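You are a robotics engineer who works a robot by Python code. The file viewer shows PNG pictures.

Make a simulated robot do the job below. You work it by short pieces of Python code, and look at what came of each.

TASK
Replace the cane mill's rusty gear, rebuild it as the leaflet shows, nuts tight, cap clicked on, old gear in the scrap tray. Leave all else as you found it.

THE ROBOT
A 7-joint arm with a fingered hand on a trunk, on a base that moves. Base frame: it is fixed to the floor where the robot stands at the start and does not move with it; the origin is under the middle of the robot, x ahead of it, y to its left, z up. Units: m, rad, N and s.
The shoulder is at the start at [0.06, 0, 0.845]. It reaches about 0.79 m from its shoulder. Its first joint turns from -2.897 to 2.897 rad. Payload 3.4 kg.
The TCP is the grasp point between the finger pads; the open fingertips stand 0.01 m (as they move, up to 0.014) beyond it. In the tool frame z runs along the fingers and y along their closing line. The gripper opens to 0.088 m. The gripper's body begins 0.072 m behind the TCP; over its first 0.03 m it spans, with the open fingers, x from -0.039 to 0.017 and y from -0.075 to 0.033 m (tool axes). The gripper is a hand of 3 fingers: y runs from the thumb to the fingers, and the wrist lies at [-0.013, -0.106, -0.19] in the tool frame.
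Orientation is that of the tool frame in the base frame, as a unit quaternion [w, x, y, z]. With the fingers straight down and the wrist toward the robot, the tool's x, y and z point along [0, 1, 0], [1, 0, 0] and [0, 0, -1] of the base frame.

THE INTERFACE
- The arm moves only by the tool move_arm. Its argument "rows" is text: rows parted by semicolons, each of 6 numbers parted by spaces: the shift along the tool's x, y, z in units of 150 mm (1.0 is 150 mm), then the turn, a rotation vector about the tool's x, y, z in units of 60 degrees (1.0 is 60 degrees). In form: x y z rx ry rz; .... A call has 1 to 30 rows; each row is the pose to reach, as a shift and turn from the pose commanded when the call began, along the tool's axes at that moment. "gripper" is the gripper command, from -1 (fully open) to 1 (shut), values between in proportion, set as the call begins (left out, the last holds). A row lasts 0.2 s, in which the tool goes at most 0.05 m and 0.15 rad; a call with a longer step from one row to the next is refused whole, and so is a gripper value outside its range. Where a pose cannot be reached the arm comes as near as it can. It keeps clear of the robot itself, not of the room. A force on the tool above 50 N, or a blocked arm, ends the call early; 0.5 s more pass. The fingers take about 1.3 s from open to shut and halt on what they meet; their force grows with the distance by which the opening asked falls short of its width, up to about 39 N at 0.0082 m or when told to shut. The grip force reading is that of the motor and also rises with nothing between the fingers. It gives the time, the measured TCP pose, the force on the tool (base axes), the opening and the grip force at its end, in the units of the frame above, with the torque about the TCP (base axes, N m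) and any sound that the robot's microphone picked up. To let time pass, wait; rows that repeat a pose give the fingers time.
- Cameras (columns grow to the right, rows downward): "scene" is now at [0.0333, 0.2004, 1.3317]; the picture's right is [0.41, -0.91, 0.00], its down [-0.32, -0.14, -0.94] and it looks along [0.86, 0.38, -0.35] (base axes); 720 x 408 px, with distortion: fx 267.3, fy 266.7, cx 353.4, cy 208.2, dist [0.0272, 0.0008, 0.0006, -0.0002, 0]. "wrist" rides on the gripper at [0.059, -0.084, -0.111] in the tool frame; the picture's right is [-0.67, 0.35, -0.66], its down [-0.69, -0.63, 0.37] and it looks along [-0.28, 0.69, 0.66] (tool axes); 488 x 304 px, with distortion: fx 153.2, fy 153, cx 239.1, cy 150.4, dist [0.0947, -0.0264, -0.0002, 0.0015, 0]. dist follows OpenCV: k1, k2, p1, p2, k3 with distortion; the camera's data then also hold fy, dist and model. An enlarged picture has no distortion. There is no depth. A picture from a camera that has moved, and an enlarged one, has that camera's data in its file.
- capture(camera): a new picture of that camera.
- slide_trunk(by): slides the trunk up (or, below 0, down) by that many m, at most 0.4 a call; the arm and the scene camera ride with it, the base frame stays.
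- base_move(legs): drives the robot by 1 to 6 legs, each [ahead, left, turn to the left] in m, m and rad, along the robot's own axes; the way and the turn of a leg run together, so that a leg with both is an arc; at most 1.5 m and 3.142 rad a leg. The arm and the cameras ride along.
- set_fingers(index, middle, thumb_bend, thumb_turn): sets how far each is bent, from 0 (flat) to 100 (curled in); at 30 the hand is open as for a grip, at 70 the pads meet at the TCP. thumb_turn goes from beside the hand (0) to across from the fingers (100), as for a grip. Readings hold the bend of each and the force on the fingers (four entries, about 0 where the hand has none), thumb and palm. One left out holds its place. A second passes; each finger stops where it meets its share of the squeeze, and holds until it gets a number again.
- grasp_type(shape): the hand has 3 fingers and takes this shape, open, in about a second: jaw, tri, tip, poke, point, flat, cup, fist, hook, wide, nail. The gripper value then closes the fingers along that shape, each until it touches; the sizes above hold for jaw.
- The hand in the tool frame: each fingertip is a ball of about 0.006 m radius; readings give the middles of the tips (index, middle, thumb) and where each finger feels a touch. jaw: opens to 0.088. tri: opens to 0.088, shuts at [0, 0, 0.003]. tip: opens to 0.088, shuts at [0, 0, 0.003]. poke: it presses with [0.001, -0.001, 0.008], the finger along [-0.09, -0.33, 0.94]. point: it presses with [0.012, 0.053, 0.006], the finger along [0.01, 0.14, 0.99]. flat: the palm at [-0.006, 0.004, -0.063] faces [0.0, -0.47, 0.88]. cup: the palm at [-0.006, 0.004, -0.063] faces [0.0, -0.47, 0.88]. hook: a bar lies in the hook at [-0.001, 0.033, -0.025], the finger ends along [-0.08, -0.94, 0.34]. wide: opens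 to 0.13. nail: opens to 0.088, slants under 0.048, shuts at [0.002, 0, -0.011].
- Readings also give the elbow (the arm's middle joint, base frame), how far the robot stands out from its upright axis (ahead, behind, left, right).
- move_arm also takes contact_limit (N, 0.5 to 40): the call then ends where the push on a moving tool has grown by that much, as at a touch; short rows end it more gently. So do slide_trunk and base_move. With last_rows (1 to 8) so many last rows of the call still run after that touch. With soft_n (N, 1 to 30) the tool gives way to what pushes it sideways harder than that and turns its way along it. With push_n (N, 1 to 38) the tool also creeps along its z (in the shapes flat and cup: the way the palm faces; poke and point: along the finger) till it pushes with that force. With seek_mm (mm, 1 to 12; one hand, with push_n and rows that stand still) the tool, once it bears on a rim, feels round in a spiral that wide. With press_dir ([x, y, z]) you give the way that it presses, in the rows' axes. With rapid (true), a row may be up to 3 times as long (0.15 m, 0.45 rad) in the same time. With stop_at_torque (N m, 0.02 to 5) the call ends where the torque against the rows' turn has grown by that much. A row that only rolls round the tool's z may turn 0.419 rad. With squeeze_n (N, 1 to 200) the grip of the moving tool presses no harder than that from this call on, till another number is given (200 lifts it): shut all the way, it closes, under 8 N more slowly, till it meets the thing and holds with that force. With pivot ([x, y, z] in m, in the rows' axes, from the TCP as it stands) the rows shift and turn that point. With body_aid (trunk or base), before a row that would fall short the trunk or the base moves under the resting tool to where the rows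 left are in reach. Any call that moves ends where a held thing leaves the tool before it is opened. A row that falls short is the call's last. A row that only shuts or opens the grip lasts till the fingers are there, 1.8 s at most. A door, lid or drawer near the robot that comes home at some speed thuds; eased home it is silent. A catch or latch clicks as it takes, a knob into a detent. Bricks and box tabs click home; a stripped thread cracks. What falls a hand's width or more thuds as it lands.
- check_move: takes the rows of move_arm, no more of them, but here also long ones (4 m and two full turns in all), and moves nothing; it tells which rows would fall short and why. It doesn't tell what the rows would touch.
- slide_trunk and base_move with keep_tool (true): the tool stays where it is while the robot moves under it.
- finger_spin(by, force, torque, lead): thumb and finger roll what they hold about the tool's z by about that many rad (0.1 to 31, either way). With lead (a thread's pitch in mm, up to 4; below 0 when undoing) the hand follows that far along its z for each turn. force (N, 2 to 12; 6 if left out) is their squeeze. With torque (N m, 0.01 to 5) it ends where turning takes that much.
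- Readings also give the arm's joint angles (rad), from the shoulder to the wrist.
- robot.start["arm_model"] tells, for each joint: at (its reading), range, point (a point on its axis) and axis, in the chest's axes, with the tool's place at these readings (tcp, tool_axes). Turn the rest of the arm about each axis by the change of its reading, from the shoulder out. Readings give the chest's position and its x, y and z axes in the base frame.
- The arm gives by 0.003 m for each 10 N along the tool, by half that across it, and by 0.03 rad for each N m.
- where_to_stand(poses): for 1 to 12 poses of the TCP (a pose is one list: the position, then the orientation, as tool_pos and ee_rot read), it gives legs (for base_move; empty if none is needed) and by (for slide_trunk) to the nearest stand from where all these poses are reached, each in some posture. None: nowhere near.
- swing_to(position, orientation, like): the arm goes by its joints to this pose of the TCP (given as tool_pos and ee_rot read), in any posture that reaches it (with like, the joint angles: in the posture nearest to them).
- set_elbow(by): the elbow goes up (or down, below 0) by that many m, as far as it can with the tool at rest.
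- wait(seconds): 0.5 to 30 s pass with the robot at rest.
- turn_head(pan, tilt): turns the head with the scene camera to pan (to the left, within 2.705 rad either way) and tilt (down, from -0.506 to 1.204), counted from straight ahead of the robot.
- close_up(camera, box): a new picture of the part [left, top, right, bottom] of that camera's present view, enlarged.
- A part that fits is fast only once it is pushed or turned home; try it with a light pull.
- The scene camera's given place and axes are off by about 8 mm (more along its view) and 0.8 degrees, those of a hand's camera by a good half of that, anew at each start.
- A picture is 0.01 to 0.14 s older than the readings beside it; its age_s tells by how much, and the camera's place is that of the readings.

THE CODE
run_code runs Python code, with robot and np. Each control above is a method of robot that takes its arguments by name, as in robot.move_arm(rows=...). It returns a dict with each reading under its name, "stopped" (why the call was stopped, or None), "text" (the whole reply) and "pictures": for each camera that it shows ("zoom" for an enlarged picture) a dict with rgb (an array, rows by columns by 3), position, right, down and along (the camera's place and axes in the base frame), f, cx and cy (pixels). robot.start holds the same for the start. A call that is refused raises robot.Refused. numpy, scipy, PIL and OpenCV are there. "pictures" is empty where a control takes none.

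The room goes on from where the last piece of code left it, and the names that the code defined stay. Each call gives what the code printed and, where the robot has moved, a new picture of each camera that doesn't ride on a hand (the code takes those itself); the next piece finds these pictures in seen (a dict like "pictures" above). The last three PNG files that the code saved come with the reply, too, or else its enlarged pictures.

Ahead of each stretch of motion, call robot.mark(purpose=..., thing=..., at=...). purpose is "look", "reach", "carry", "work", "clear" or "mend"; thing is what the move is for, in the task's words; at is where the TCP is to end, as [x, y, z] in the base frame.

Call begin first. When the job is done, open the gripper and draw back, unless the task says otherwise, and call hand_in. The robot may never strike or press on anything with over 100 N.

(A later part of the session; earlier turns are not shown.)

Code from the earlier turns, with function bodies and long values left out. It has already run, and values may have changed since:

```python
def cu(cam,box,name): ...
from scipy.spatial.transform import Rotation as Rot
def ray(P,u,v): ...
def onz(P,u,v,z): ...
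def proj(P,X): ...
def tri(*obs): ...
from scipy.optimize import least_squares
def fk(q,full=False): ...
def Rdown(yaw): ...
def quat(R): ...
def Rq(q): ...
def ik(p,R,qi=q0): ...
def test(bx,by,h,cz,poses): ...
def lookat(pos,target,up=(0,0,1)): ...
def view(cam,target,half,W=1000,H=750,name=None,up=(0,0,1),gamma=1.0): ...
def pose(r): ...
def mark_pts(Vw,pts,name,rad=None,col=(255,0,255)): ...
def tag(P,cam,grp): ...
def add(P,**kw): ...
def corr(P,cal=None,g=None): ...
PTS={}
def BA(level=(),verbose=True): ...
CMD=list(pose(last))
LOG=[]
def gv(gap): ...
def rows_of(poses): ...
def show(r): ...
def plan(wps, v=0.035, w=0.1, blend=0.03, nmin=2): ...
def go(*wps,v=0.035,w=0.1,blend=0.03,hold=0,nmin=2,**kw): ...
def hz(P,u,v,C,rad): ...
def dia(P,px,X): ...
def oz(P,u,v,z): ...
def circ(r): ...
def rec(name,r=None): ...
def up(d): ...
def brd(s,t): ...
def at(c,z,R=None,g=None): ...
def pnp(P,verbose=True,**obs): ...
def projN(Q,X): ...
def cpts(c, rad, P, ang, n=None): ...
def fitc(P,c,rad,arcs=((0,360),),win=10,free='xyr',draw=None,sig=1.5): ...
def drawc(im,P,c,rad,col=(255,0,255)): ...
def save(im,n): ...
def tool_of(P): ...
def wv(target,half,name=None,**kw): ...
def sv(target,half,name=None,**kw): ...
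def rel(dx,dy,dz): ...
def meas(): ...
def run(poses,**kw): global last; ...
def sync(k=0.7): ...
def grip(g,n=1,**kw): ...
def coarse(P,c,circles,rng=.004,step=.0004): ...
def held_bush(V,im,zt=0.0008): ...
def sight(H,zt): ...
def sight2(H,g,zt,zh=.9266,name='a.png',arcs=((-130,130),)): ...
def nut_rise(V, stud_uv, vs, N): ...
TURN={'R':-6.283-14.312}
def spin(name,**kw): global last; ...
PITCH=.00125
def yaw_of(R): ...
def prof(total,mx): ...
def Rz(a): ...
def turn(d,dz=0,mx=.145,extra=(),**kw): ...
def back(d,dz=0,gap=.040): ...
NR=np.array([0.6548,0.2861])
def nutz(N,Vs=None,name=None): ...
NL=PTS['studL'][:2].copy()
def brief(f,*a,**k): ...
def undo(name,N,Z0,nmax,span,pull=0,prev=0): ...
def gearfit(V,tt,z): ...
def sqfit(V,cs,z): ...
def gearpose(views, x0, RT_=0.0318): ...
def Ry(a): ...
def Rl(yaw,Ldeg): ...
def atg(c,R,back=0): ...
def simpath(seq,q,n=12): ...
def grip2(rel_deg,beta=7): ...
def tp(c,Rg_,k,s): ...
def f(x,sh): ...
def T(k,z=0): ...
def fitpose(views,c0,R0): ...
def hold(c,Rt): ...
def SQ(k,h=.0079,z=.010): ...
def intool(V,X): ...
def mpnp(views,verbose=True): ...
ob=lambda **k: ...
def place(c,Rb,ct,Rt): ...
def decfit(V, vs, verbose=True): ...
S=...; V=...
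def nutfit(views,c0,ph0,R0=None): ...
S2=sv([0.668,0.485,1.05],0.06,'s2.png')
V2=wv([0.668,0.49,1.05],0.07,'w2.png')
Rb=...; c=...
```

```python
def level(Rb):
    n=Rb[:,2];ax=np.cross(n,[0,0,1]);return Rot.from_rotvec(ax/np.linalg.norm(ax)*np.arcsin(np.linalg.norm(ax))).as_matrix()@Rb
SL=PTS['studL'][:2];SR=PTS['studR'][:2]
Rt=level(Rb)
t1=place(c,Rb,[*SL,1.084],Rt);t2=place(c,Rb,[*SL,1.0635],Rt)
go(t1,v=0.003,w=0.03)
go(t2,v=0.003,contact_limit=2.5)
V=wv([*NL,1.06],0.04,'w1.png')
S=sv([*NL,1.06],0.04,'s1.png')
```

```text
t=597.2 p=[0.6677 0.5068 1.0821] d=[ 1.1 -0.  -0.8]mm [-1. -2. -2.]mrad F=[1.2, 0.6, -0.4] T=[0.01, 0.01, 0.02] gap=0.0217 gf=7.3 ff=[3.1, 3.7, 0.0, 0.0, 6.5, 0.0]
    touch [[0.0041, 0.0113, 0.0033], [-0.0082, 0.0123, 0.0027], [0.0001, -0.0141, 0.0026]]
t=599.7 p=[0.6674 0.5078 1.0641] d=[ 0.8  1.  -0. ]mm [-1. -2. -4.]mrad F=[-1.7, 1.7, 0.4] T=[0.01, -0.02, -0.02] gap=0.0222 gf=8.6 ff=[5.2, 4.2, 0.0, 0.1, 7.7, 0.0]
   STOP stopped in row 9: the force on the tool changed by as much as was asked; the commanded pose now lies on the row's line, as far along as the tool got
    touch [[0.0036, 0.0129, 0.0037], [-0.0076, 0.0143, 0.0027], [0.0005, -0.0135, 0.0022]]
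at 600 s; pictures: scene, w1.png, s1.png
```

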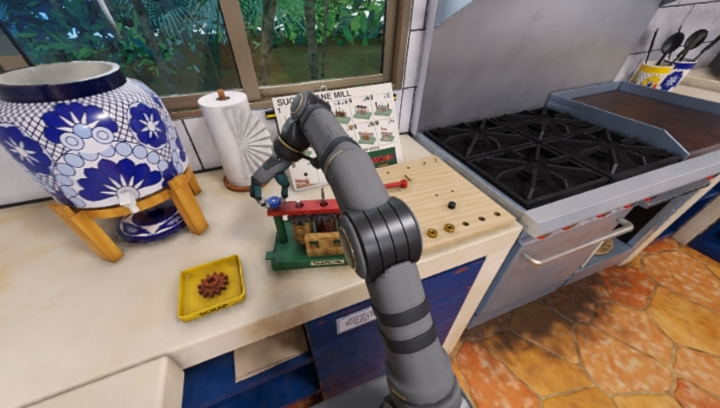

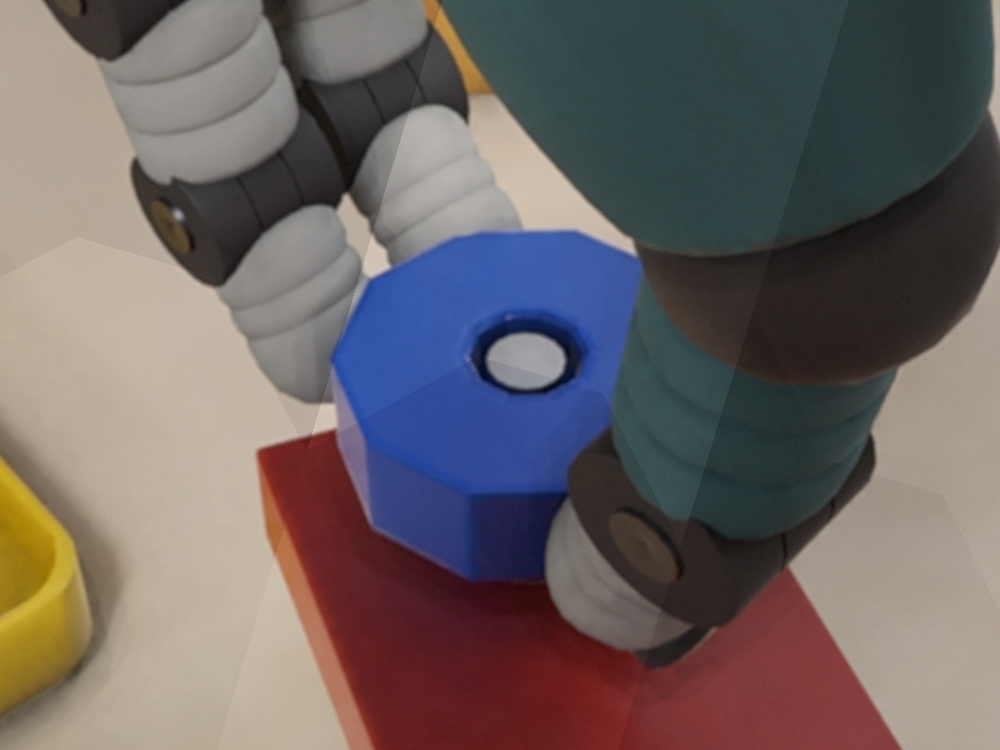

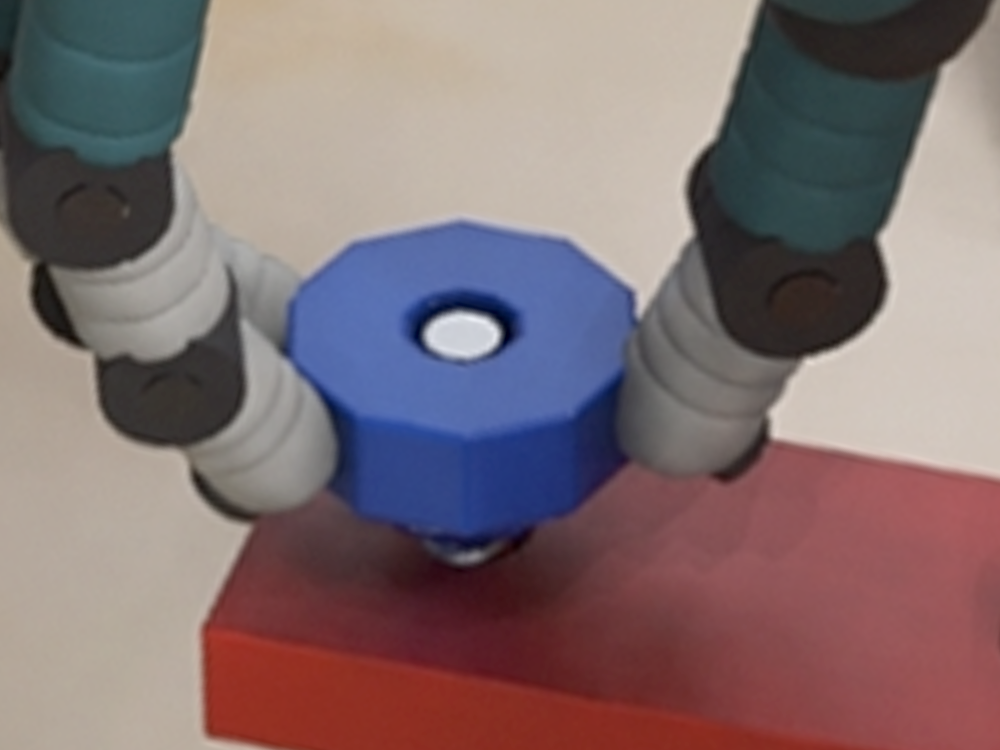

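```python
for (p,R),r in LOG:
    if (np.linalg.norm(p[:2]-NL[:2])<.006 or np.linalg.norm(p[:2]-NR[:2])<.006) and r['gripper_force']>5:
        print(r['time_s'],p.round(4),round(yaw_of(R),2),r['tool_pos'],r.get('mean force',r['force']),r['ft_torque'],r['finger_gap'],r['finger forces'][:2],r['finger forces'][4],'S' if r['stopped'] else '')
print(TURN)
```

```text
277.2 [0.6548 0.2861 1.0645] -1.25 [0.6549, 0.2874, 1.0636] [0.41, -0.87, 0.36] [0.02, -0.02, -0.04] 0.0241 [7.2, 2.3] 8.6 
282.5 [0.6548 0.2861 1.0666] 1.7 [0.6544, 0.2855, 1.066] [0.13, -2.15, -0.51] [-0.02, 0.01, -0.01] 0.0232 [6.5, 1.8] 9.8 
287.6 [0.6548 0.2861 1.0651] -1.25 [0.6551, 0.2858, 1.0647] [0.14, -0.12, -0.05] [-0.01, 0.0, -0.04] 0.0246 [4.3, 2.3] 5.8 
293.5 [0.6548 0.2861 1.0677] 1.7 [0.6541, 0.2866, 1.0684] [1.4, -0.7, -0.8] [0.01, -0.05, -0.01] 0.0246 [3.5, 2.7] 6.2 
294.5 [0.6548 0.2861 1.0717] 1.7 [0.6535, 0.2857, 1.0714] [0.6, -0.8, -0.1] [-0.01, -0.03, -0.01] 0.0229 [3.7, 2.4] 5.9 
296.0 [0.6548 0.2861 1.0957] 1.7 [0.654, 0.2859, 1.095] [0.2, -0.5, 0.0] [0.01, -0.01, -0.01] 0.0229 [4.4, 2.5] 6.0 
311.5 [0.6705 0.5091 1.0592] -0.75 [0.6701, 0.5095, 1.0598] [-0.51, -0.06, 0.01] [-0.01, -0.02, -0.02] 0.0227 [7.2, 3.7] 11.8 
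316.6 [0.6705 0.5091 1.0597] 1.8 [0.6702, 0.509, 1.0603] [0.5, 1.3, 1.3] [0.0, -0.03, -0.06] 0.0211 [11.7, 5.2] 15.6 
322.5 [0.6705 0.5091 1.0597] -0.75 [0.6701, 0.5086, 1.0596] [0.29, -0.51, 0.19] [0.01, -0.02, 0.0] 0.0217 [5.4, 2.3] 7.4 
327.1 [0.6705 0.5091 1.0602] 1.8 [0.6709, 0.5084, 1.0604] [-0.7, 1.9, 0.8] [0.04, 0.05, -0.05] 0.0214 [8.4, 2.7] 9.3 
332.8 [0.6705 0.5091 1.0602] -0.75 [0.6707, 0.5079, 1.0606] [0.5, -0.71, 0.11] [-0.03, 0.01, -0.01] 0.0218 [5.5, 2.4] 6.1 
337.3 [0.6705 0.5091 1.0607] 1.8 [0.6706, 0.5095, 1.0605] [0.2, 1.4, 0.5] [0.01, 0.01, -0.02] 0.0219 [6.3, 2.5] 6.8 
342.9 [0.6705 0.5091 1.0607] -0.75 [0.6703, 0.51, 1.0608] [0.46, -0.44, 0.05] [0.01, 0.03, 0.02] 0.0239 [6.4, 3.7] 9.1 
347.4 [0.6705 0.5091 1.0612] 1.8 [0.671, 0.5084, 1.0611] [-2.1, 1.4, 0.3] [0.02, 0.0, -0.01] 0.0231 [7.6, 3.7] 9.3 
353.1 [0.6705 0.5091 1.0612] -0.75 [0.6706, 0.5083, 1.0614] [0.53, -0.82, 0.39] [-0.02, -0.02, -0.01] 0.0216 [6.2, 2.6] 7.1 
357.6 [0.6705 0.5091 1.0617] 1.8 [0.6702, 0.5099, 1.0627] [-2.4, 1.4, -0.3] [-0.01, -0.01, -0.03] 0.0224 [8.8, 2.9] 9.5 
363.7 [0.6705 0.5091 1.0617] -0.75 [0.6698, 0.5086, 1.0628] [-0.12, -0.17, 0.0] [0.0, 0.0, 0.0] 0.0236 [3.8, 2.7] 6.4 
368.3 [0.6705 0.5091 1.0622] 1.8 [0.6713, 0.5088, 1.0628] [0.4, 1.7, 0.9] [-0.01, -0.01, -0.01] 0.0224 [5.3, 2.8] 6.7 
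374.2 [0.6705 0.5091 1.0622] -0.75 [0.6696, 0.508, 1.0614] [0.32, -0.68, 0.11] [0.02, 0.0, -0.03] 0.0206 [7.7, 2.8] 9.9 
378.8 [0.6705 0.5091 1.0628] 1.8 [0.6704, 0.5097, 1.0618] [-1.6, 1.4, 0.1] [0.0, -0.04, -0.03] 0.0198 [8.8, 3.2] 10.2 
384.5 [0.6705 0.5091 1.0628] -0.75 [0.6701, 0.5069, 1.0623] [0.56, -0.82, 0.42] [-0.02, -0.04, -0.01] 0.021 [7.6, 2.4] 7.7 
389.2 [0.6705 0.5091 1.0633] 1.8 [0.6711, 0.5103, 1.0642] [-1.2, 0.6, 1.0] [0.03, 0.04, -0.01] 0.0194 [9.4, 3.1] 10.7 
394.9 [0.6705 0.5091 1.0633] -0.75 [0.6711, 0.51, 1.0637] [-0.27, -0.04, 0.05] [-0.01, -0.02, 0.05] 0.0227 [7.0, 3.1] 10.2 
399.4 [0.6705 0.5091 1.0638] 1.8 [0.6703, 0.5099, 1.0645] [-1.7, 0.7, -2.6] [0.0, 0.01, -0.04] 0.0211 [7.8, 3.0] 9.4 
405.4 [0.6705 0.5091 1.0638] -0.75 [0.6705, 0.5095, 1.0642] [0.88, -0.63, 0.19] [0.01, -0.07, -0.06] 0.0204 [9.4, 2.9] 10.1 
409.9 [0.6705 0.5091 1.0643] 1.8 [0.6702, 0.51, 1.065] [-1.5, 3.7, 0.5] [0.02, 0.0, -0.03] 0.0204 [10.3, 3.6] 9.5 
416.4 [0.6705 0.5091 1.0643] -0.75 [0.6707, 0.5086, 1.0641] [0.21, 0.07, 0.26] [0.03, 0.0, 0.0] 0.0228 [7.0, 3.1] 9.9 
420.9 [0.6705 0.5091 1.0648] 1.8 [0.6705, 0.5096, 1.0647] [0.3, 0.3, 1.1] [0.03, 0.02, -0.01] 0.022 [7.1, 4.4] 10.7 
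426.8 [0.6705 0.5091 1.0648] -0.75 [0.6696, 0.5087, 1.0652] [0.38, -0.1, -0.04] [0.01, 0.0, -0.04] 0.0225 [7.2, 2.6] 9.6 
431.6 [0.6705 0.5091 1.0653] 1.8 [0.6711, 0.5088, 1.0657] [0.0, 1.1, 0.4] [0.01, 0.01, 0.04] 0.0199 [8.1, 4.3] 9.8 
437.1 [0.6705 0.5091 1.0653] -0.75 [0.6707, 0.5089, 1.0657] [0.57, -0.06, -0.13] [-0.02, -0.03, 0.0] 0.0196 [6.9, 2.4] 7.6 
438.9 [0.6705 0.5091 1.0933] -0.75 [0.6698, 0.5089, 1.0917] [-0.3, -0.3, -0.5] [-0.03, 0.01, -0.01] 0.0201 [6.6, 2.5] 8.5 
596.1 [0.6695 0.5093 1.086 ] 1.8 [0.6702, 0.5106, 1.0858] [-0.5, -0.7, -0.1] [0.03, 0.01, 0.0] 0.0212 [5.1, 3.9] 8.2 
597.2 [0.6666 0.5068 1.0829] 1.8 [0.6674, 0.5076, 1.0825] [1.2, 0.6, -0.4] [0.01, 0.01, 0.02] 0.0217 [3.1, 3.7] 6.5 
599.7 [0.6666 0.5068 1.0624] 1.8 [0.6671, 0.5084, 1.0634] [-1.7, 1.7, 0.4] [0.01, -0.02, -0.02] 0.0222 [5.2, 4.2] 7.7 S
{'R': -34.576, 'L': np.float64(-30.600000000000005)}
at 600 s; pictures: none, as the robot has not moved
```

```python
def turn_about(pv0,pv1,d,dz,mx=.14,**kw):
    p0,R0=CMD[0].copy(),CMD[1];pv0=np.array([*pv0,p0[2]]);pv1=np.array([*pv1,p0[2]])
    ps=[(pv0+(pv1-pv0)*min(1,2*s)+Rz(d*s)@(p0-pv0)+[0,0,dz*s],Rz(d*s)@R0) for s in prof(d,mx)]
    return run(ps,**kw)
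z0=nutz(NL);print('top',z0)
robot.mark(purpose='work',thing='left blue nut, screw on',at=[NL[0],NL[1],1.059])
pv=(CMD[0]+CMD[1]@[-0.0026,-0.0005,0])[:2];print(pv)
turn_about(pv,(0.6703,0.5088),-2.55,-0.0007,stop_at_torque=0.3)
TT={'L':2.55}
V=wv([*NL,1.06],0.04,'w1.png')
S=sv([*NL,1.06],0.04,'s1.png')
```

```text
top 1.0662
[0.6692 0.5069]
t=604.5 p=[0.674  0.5112 1.0633] d=[ 1.6  0.8 -0.1]mm [ 2. -2.  1.]mrad F=[0.4, 0.3, 0.2] T=[0.0, 0.01, 0.03] gap=0.0224 gf=6.9 ff=[3.4, 3.8, 0.0, 0.0, 6.3, 0.0]
    touch [[0.0041, 0.0119, 0.0023], [-0.0072, 0.0131, 0.0032], [-0.0013, -0.0152, 0.0032]]
at 604 s; pictures: scene, w1.png, s1.png
```

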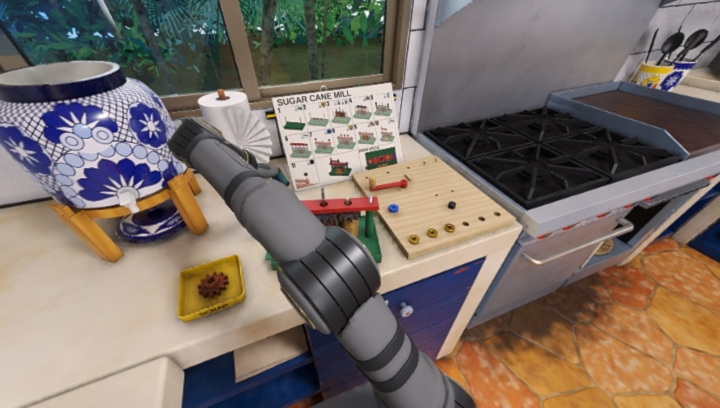

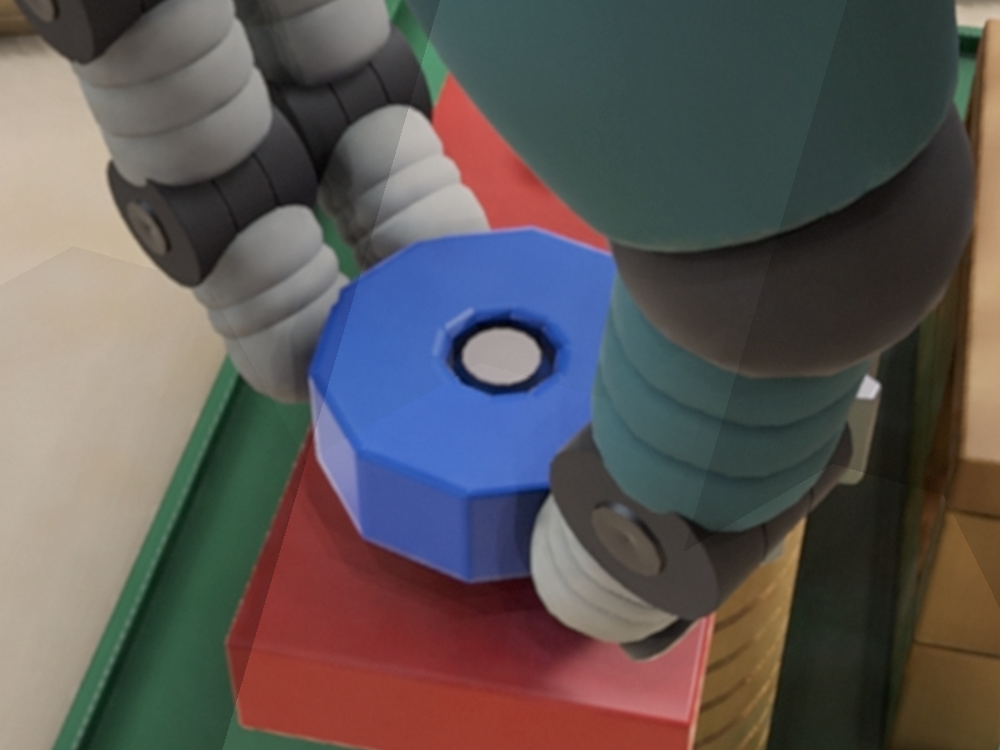

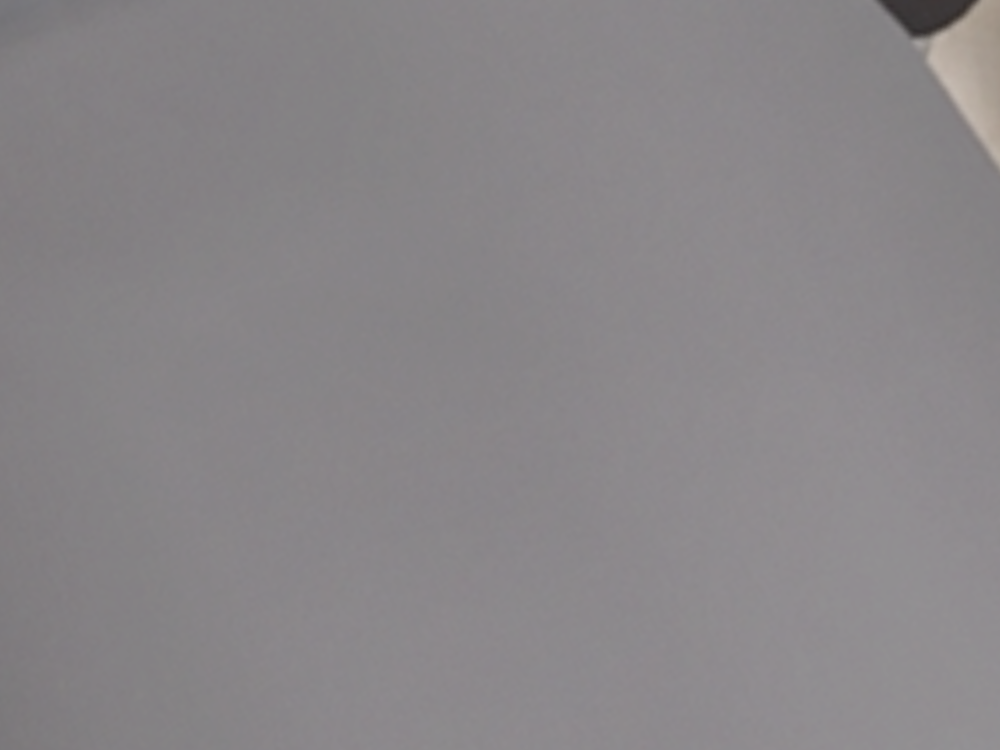

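```python
tg=(np.array([0.6705,0.5091,1.0637]),Rdown(-0.75))
ps=[(CMD[0].copy(),CMD[1])]+plan([tg],0.003,0.04,.01,2)+[(tg[0],Rz(2.55*s)@tg[1]) for s in prof(2.55,.34)]
run(ps,gripper=gv(0.040))
print(nutz(NL,name='s1.png'))
V=wv([*NL,1.06],0.04,'w1.png')
```

```text
t=608.8 p=[0.6715 0.5101 1.0637] d=[1. 1. 0.]mm [-3.  1. -0.]mrad F=[0.9, 0.5, -0.7] T=[-0.03, 0.03, -0.04] gap=0.0388 gf=0.1 ff=[0.0, 0.0, 0.1, 0.1, 0.0, 0.0]
1.0657
at 609 s; pictures: scene, s1.png, w1.png
```

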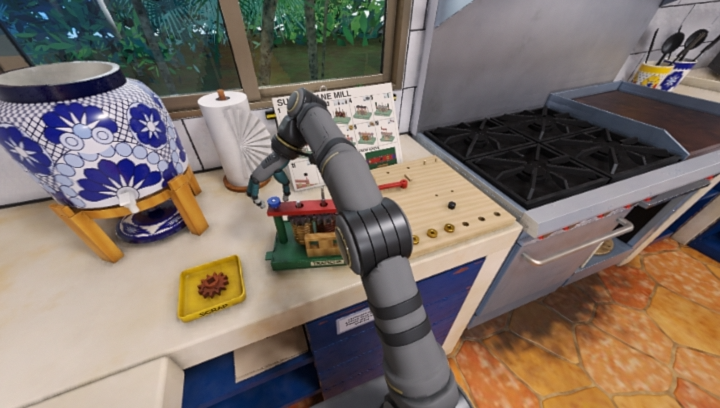

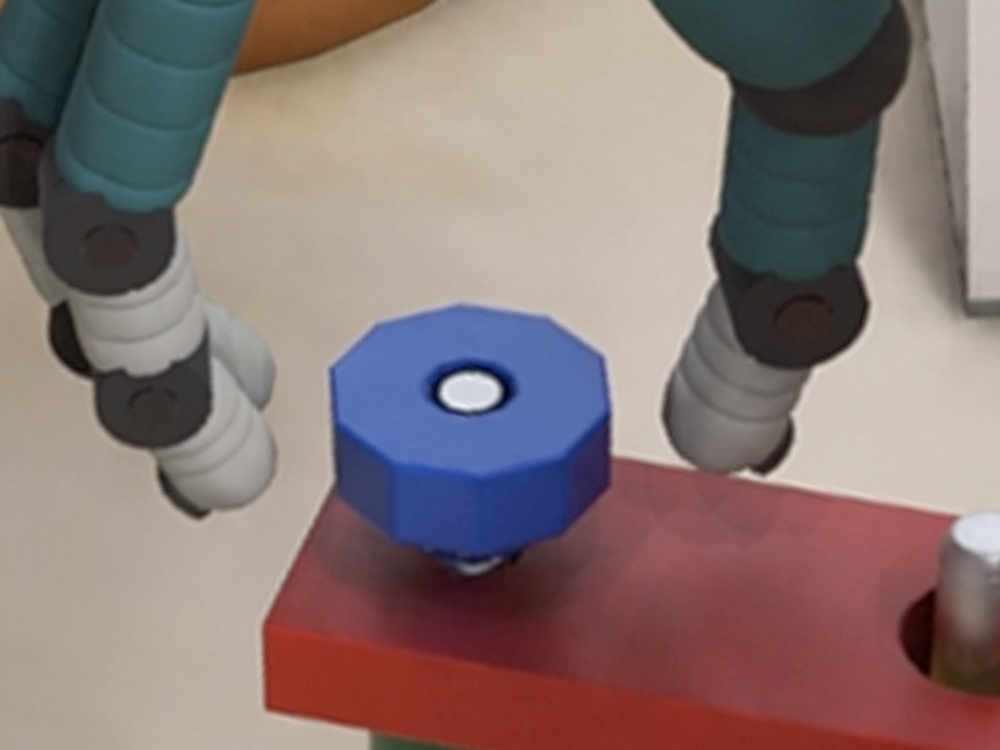

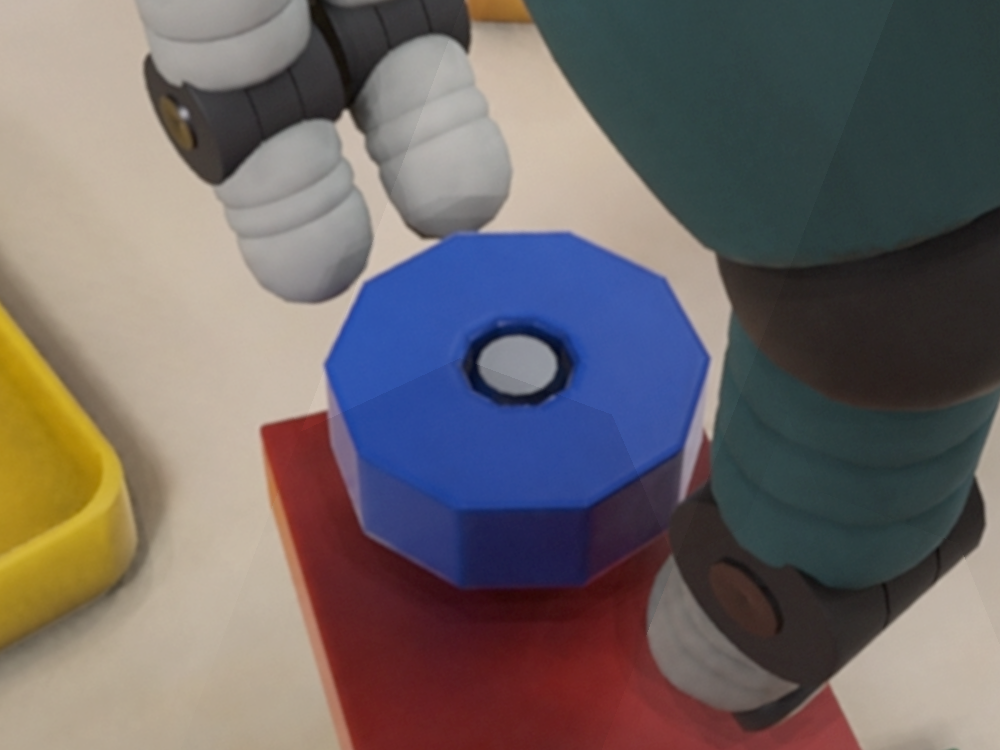

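```python
def doup(name,N,Z0,nmax,span,zstop=1.0622):
    # begins open, wound back; ends open, wound back
    for i in range(nmax):
        r,t2=brief(grip,1,squeeze_n=11)
        if not 0.018<r['finger_gap']<0.029: print('odd grip',t2);return 'odd'
        r,t3=brief(turn,-span,mx=.26,stop_at_torque=0.25)
        print(t3.split('\n')[0])
        if r['stopped']:print(t3);return 'stopped'
        TT[name]+=span
        r,t1=brief(back,span,dz=-PITCH*span/2/np.pi)
        if r['stopped']:print(t1);return 'stopped back'
        z=nutz(N,name='b.png');ex=Z0-PITCH*TT[name]/2/np.pi
        print('### turns',round(TT[name]/2/np.pi,2),'top',z,'expected',round(ex,4))
        if z is None or abs(z-ex)>.0008:return 'deviates'
        if min(z,ex)<zstop:return 'near'
    return 'on'
print(doup('L',NL,1.0662,4,2.55))
```

```text
t=613.1 p=[0.6709 0.5096 1.0631] d=[ 0.4  0.5 -0.6]mm [-2. -3.  2.]mrad F=[-2.5, -3.5, -0.5] T=[-0.03, 0.03, 0.03] gap=0.0213 gf=11.2 ff=[7.2, 5.3, 0.1, 0.0, 9.6, 0.0]
### turns 0.81 top 1.0652 expected 1.0652
t=621.9 p=[0.6709 0.5082 1.0625] d=[ 0.4 -0.9 -0.6]mm [ 5. -9. -4.]mrad F=[-1.7, -2.7, 0.3] T=[0.01, -0.04, 0.04] gap=0.0217 gf=11.2 ff=[6.3, 4.5, 0.1, 0.1, 8.9, 0.0]
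### turns 1.22 top 1.0648 expected 1.0647
t=630.8 p=[0.671  0.5078 1.0619] d=[ 0.5 -1.3 -0.8]mm [-0. -5.  2.]mrad F=[-2.9, -2.9, -0.2] T=[-0.01, 0.03, 0.0] gap=0.0193 gf=10.6 ff=[7.6, 2.3, 0.0, 0.0, 10.2, 0.1]
### turns 1.62 top 1.0644 expected 1.0642
t=640.0 p=[0.6702 0.5076 1.0611] d=[-0.3 -1.5 -1.1]mm [ 2. -4. -2.]mrad F=[-3.2, -4.4, 0.1] T=[0.0, -0.01, 0.05] gap=0.0219 gf=11.0 ff=[6.2, 4.2, 0.1, 0.0, 9.7, 0.1]
### turns 2.03 top 1.0638 expected 1.0637
on
at 645 s; pictures: scene, b.png
```

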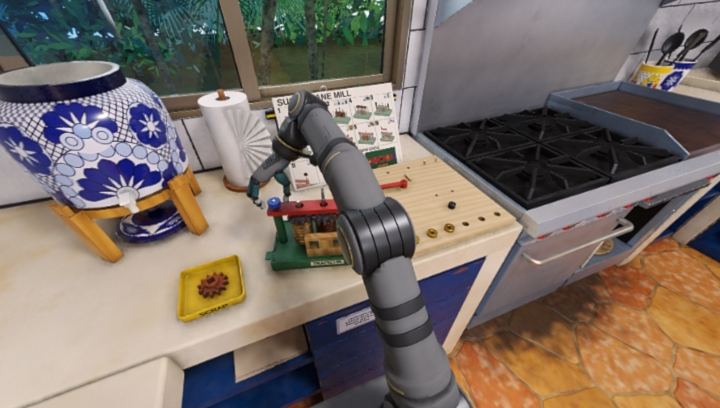

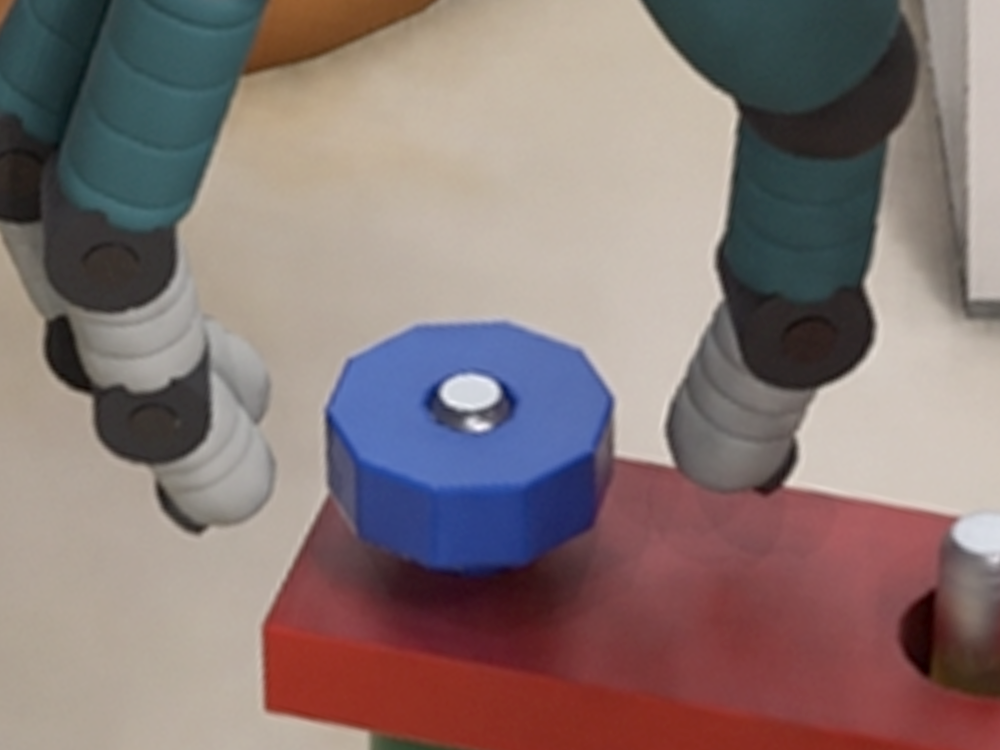

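```python
def doup(name,N,Z0,nmax,span,zstop=1.0618,mx=.145):
    for i in range(nmax):
        r,t2=brief(grip,1,squeeze_n=10)
        if not 0.018<r['finger_gap']<0.029: print('odd grip',t2);return 'odd'
        r,t3=brief(turn,-span,dz=-PITCH*span/2/np.pi,mx=mx,stop_at_torque=0.25)
        print(t3.split('\n')[0])
        if r['stopped']:print(t3);return 'stopped'
        TT[name]+=span
        if abs(r['ft_torque'][2])>.12: return 'torque'
        r,t1=brief(back,span)
        if r['stopped']:print(t1);return 'stopped back'
        z=nutz(N,name='b.png');ex=Z0-PITCH*TT[name]/2/np.pi
        print('### turns',round(TT[name]/2/np.pi,2),'top',z,'expected',round(ex,4))
        if z is None or abs(z-ex)>.0008:return 'deviates'
        if min(z,ex)<zstop:return 'near'
    return 'on'
print(doup('L',NL,1.0663,5,2.55))
```

```text
t=650.6 p=[0.6714 0.5088 1.0611] d=[ 0.9 -0.3 -0.1]mm [ 2. -4. -2.]mrad F=[-3.6, -4.4, 0.2] T=[-0.01, 0.01, 0.03] gap=0.0218 gf=10.3 ff=[6.5, 4.1, 0.0, 0.0, 9.9, 0.0]
### turns 2.44 top 1.0634000000000001 expected 1.0633
t=661.1 p=[0.6713 0.508  1.0607] d=[ 0.8 -1.1  0. ]mm [ 1. -4. -2.]mrad F=[-3.2, -3.7, 0.2] T=[-0.03, 0.03, 0.05] gap=0.0213 gf=10.4 ff=[6.3, 3.3, 0.0, 0.0, 8.8, 0.0]
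### turns 2.84 top 1.0629 expected 1.0627
t=672.0 p=[0.6706 0.5087 1.06  ] d=[ 0.1 -0.4 -0.2]mm [-2. -1.  1.]mrad F=[-2.4, -4.6, 0.3] T=[-0.03, -0.03, 0.02] gap=0.0207 gf=10.1 ff=[7.4, 4.4, 0.1, 0.0, 9.4, 0.0]
### turns 3.25 top 1.0623 expected 1.0622
t=682.7 p=[0.6698 0.5081 1.0595] d=[-0.7 -1.  -0.1]mm [-1. -6. -1.]mrad F=[-0.6, -3.3, 0.2] T=[0.02, 0.04, 0.04] gap=0.019 gf=9.8 ff=[8.0, 3.7, 0.0, 0.0, 9.8, 0.0]
### turns 3.65 top 1.0619 expected 1.0617
near
at 687 s; pictures: scene, b.png
```

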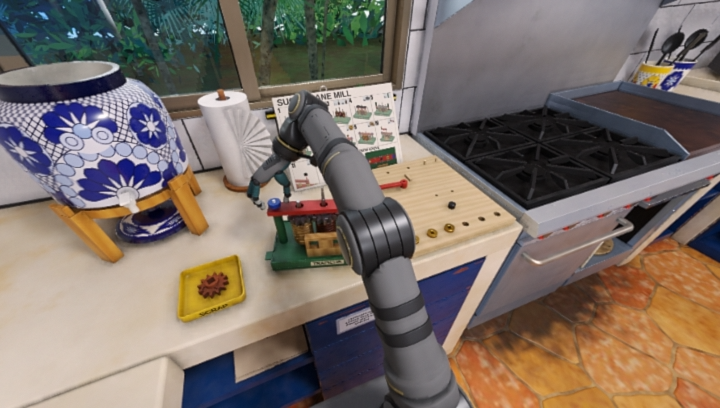

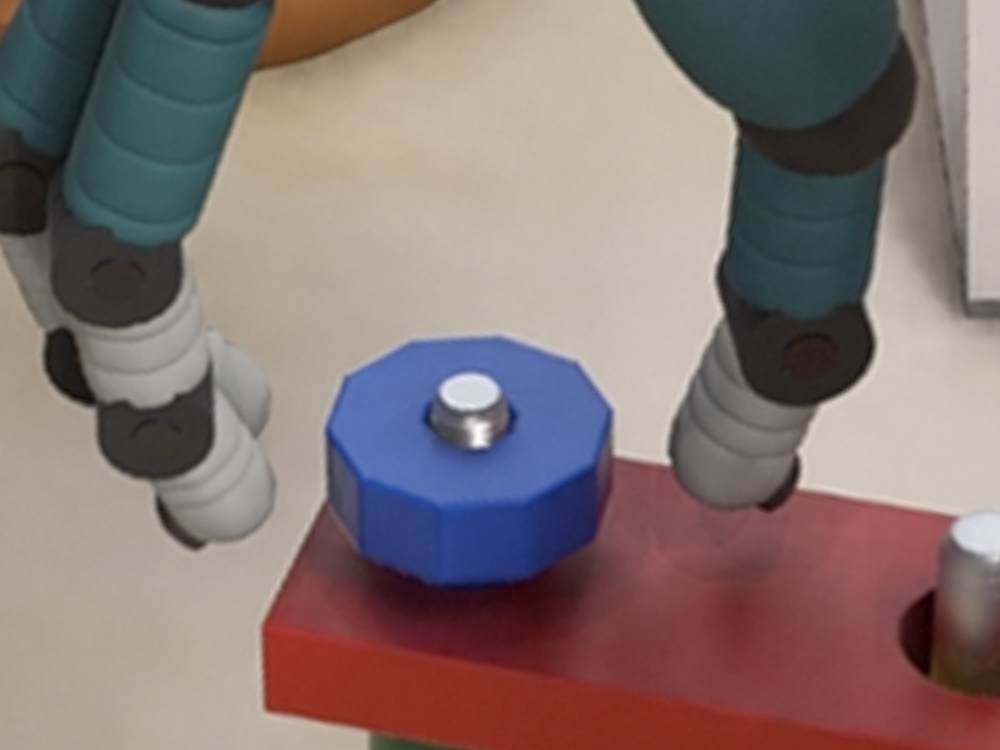

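```python
print([ (r['time_s'],r['ft_torque'],r['stopped']) for (p,R),r in LOG if 195<r['time_s']<215 or 310<r['time_s']<318])
t=(CMD[0]+[-0.0003,-0.0003,0],CMD[1]);CMD[0]=CMD[0]  # small axis correction goes into the stroke
r=grip(1,1,squeeze_n=15)
r=turn_about(CMD[0][:2]+[-.0004,-.0003],CMD[0][:2]+[-.0004,-.0003],-2.55,-0.0005,mx=.13,stop_at_torque=0.3)
print(yaw_of(CMD[1]))
V=wv([*NL,1.06],0.04,'w1.png')
```

```text
[(311.5, [-0.01, -0.02, -0.02], None), (316.6, [0.0, -0.03, -0.06], None)]
t=688.4 p=[0.6704 0.508  1.0595] d=[-0.1 -1.1 -0.1]mm [ 3. -1. -3.]mrad F=[0.07, 0.06, 0.15] T=[0.04, 0.01, 0.0] gap=0.0214 gf=11.3 ff=[7.6, 2.6, 0.0, 0.0, 10.6, 0.0]
    touch [[0.005, 0.0142, 0.0038], [-0.0068, 0.0115, 0.004], [0.0, -0.0149, 0.0035]]
t=693.7 p=[0.6704 0.5089 1.0585] d=[ 0.4  0.6 -0.6]mm [ 0. -0.  1.]mrad F=[-0.3, -0.4, 0.6] T=[-0.01, 0.02, 0.06] gap=0.0205 gf=14.8 ff=[11.0, 4.0, 0.1, 0.0, 15.6, 0.0]
    touch [[0.0047, 0.014, 0.0026], [-0.0081, 0.0118, 0.0035], [0.0002, -0.0142, 0.0026]]
-0.7499999999999986
at 694 s; pictures: scene, w1.png
```

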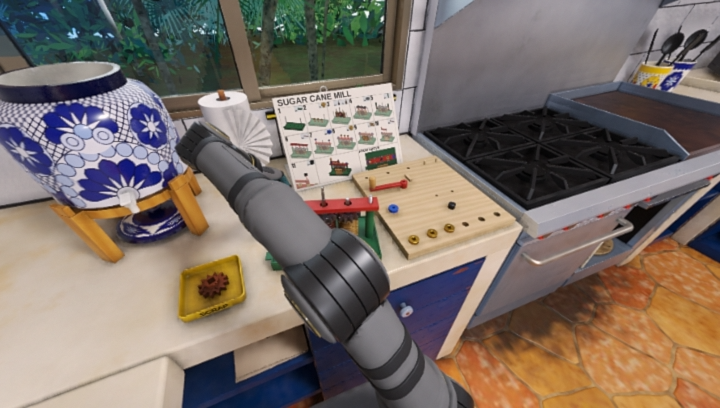

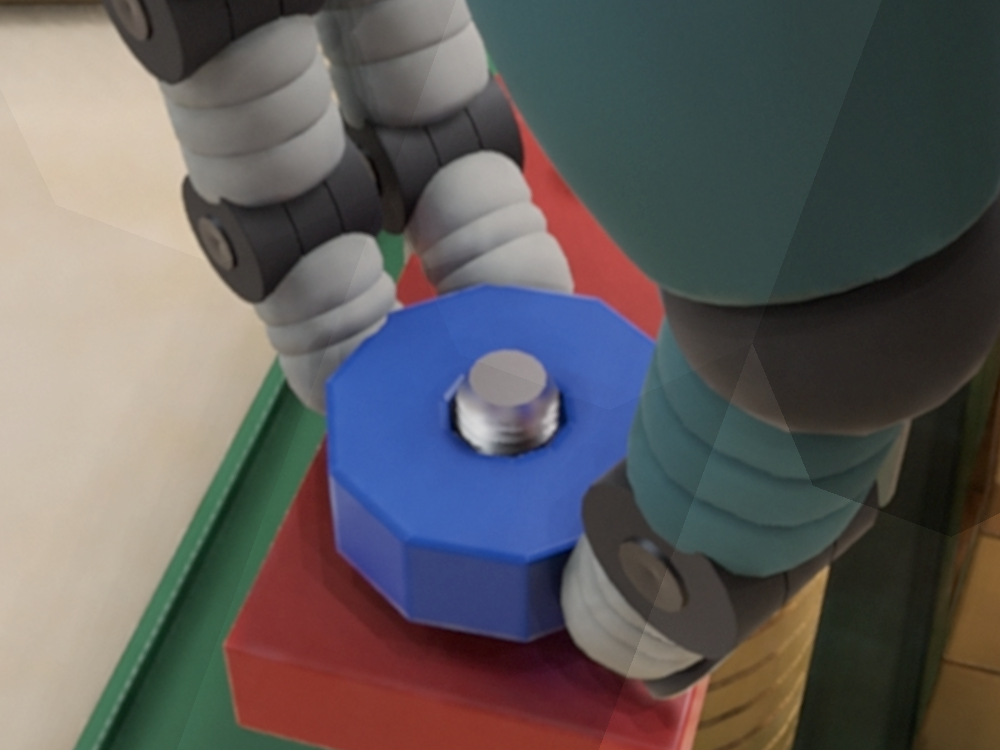

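```python
TT['L']+=2.55
back(2.55,dz=0)
print(nutz(NL,name='b.png'))
V0=wv([*NL,1.06],0.04,'w0.png')
CMDp=CMD[0].copy()
r=grip(1,1,squeeze_n=18)
pv=np.array([0.6701,0.5088])
r=turn_about(CMD[0][:2]+[-.0004,-.0003],CMD[0][:2]+[-.0004,-.0003],-2.55,-0.0004,mx=.11,stop_at_torque=0.3)
print(yaw_of(CMD[1]))
V=wv([*NL,1.06],0.04,'w1.png')
```

```text
t=698.7 p=[0.6697 0.5075 1.0586] d=[-0.3 -0.9 -0.5]mm [ 1. -2.  1.]mrad F=[0.1, 0.0, -0.1] T=[-0.01, 0.01, 0.01] gap=0.0399 gf=0.0 ff=[0.1, 0.1, 0.1, 0.0, 0.0, 0.1]
1.0613000000000001
t=700.2 p=[0.6693 0.5081 1.0586] d=[-0.6 -0.3 -0.6]mm [ 1. -2.  1.]mrad F=[-0.21, 1.0, 0.22] T=[0.05, 0.01, 0.01] gap=0.0237 gf=13.1 ff=[8.9, 3.7, 0.0, 0.0, 11.3, 0.1]
    touch [[0.0048, 0.0139, 0.0031], [-0.0077, 0.0115, 0.003], [-0.0001, -0.0136, 0.0016]]
t=706.1 p=[0.6709 0.5087 1.059 ] d=[1.4 1.1 0.2]mm [-1. -8. -2.]mrad F=[0.9, 0.7, 0.1] T=[-0.05, -0.02, 0.34] gap=0.0199 gf=17.7 ff=[13.8, 5.8, 0.0, 0.0, 19.8, 0.0]
   STOP stopped in row 22: the torque grew by the amount asked; the commanded pose is now the measured one
    touch [[0.005, 0.0145, 0.0025], [-0.0074, 0.0132, 0.0028], [-0.0009, -0.015, 0.0015]]
-0.3927801724137919
at 706 s; pictures: scene, b.png, w0.png, w1.png
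```

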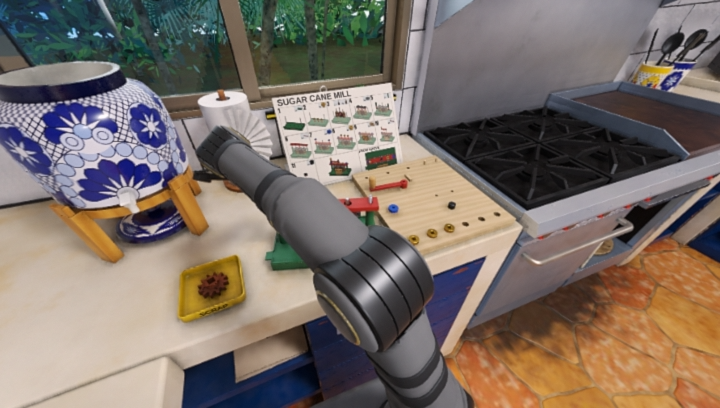

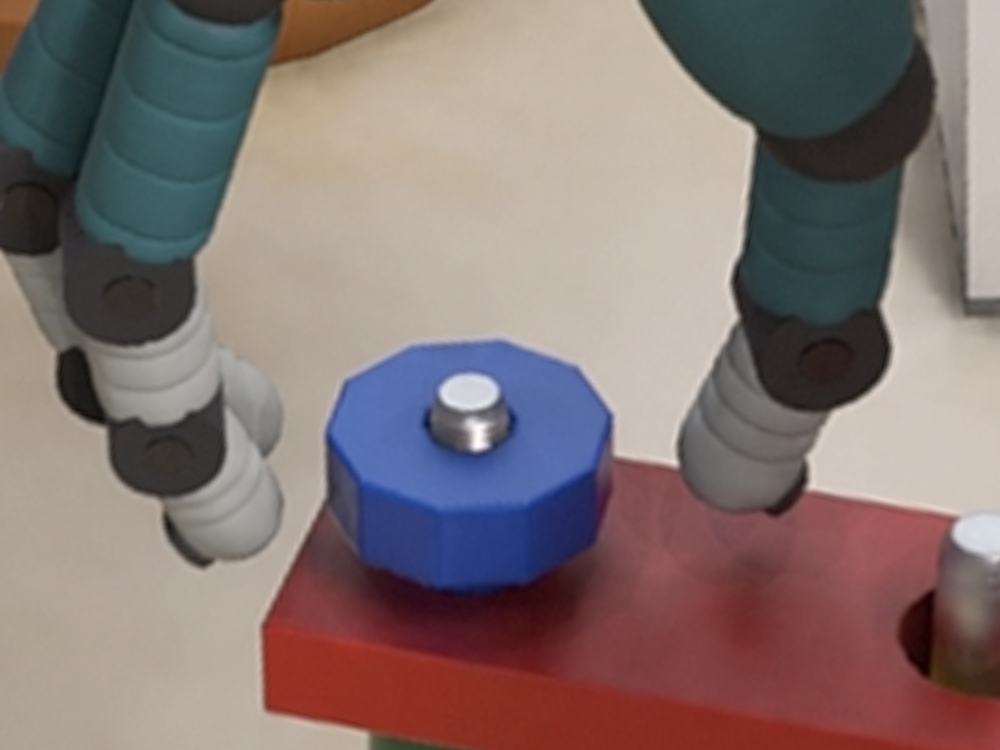

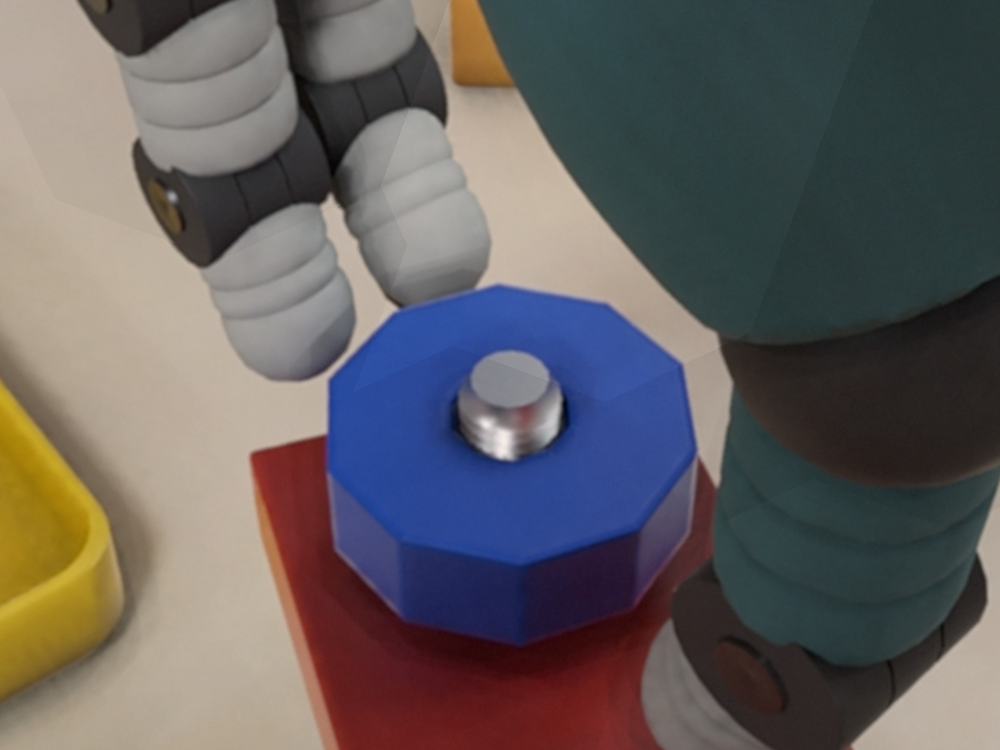

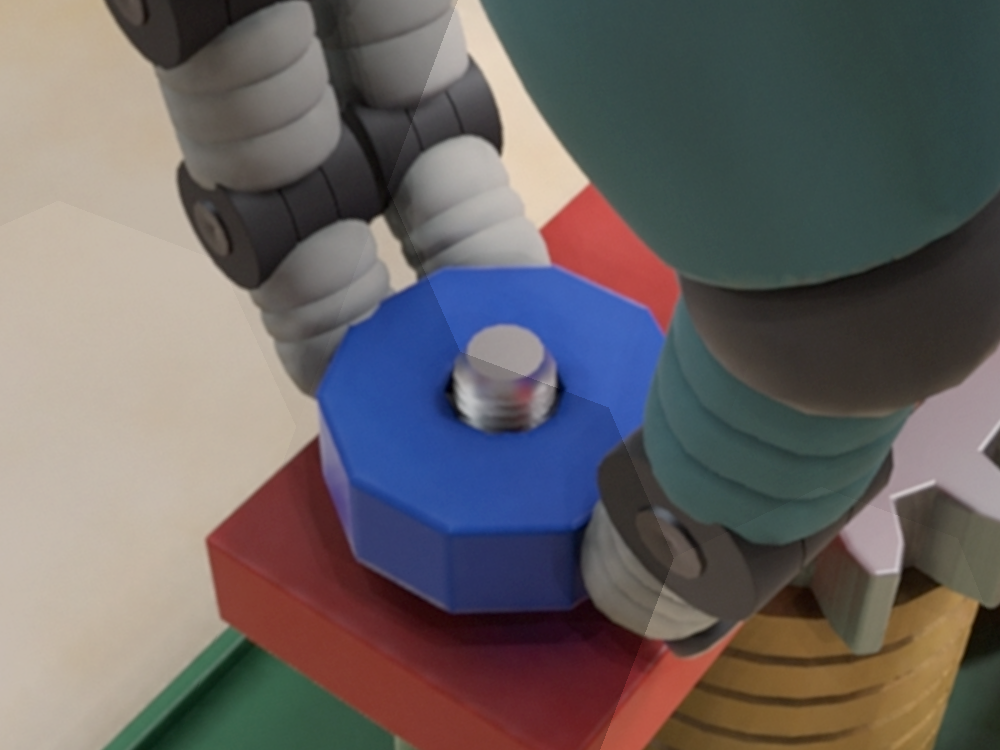

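```python
def phase(V,vs,N,zt=1.061):
    X=np.array([oz(V,u,v,zt) for u,v in vs])[:,:2]
    def f(x):
        a=np.arctan2(X[:,1]-x[1],X[:,0]-x[0]);k=np.round((a-x[2])/(np.pi/5));b=x[2]+k*np.pi/5
        return (X-x[:2]-x[3]*np.c_[np.cos(b),np.sin(b)]).ravel()
    a=np.arctan2(X[:,1]-N[1],X[:,0]-N[0]);s=least_squares(f,[N[0],N[1],np.angle(np.exp(10j*a).mean())/10,.0149],x_scale=[.001,.001,.1,.001])
    return np.degrees(s.x[2])%36,s.x[[0,1,3]].round(4)
print('before',phase(V0,[(499,284),(608,303),(683,364),(696,455),(643,535),(522,562),(400,540),(329,472),(329,381),(397,310)],NL))
print('now',phase(V,[(440,268),(552,266),(648,309),(451,532),(354,482),(317,398),(350,326)],NL), 'hand turned',np.degrees(1.8-yaw_of(CMD[1])))
sync(.5)
r=turn(-0.08,mx=.03,extra=(0,0),stop_at_torque=0.15)
V1=wv([*NL,1.06],0.04,'w1.png')
```

```text
before (np.float64(35.38298209163748), array([0.6689, 0.507 , 0.015 ]))
now (np.float64(35.779675209896766), array([0.6716, 0.5096, 0.0149])) hand turned 125.63704927927927
t=707.9 p=[0.671  0.5101 1.0587] d=[ 0.8  2.  -0.2]mm [ -3. -12.  -4.]mrad F=[3.2, 0.68, 0.18] T=[-0.01, -0.02, 0.21] gap=0.0196 gf=17.6 ff=[11.3, 7.6, 0.0, 0.0, 14.0, 0.0]
    touch [[0.0044, 0.0131, 0.003], [-0.0091, 0.0126, 0.0036], [0.0049, -0.013, 0.0021]]
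at 708 s; pictures: scene, w1.png
```

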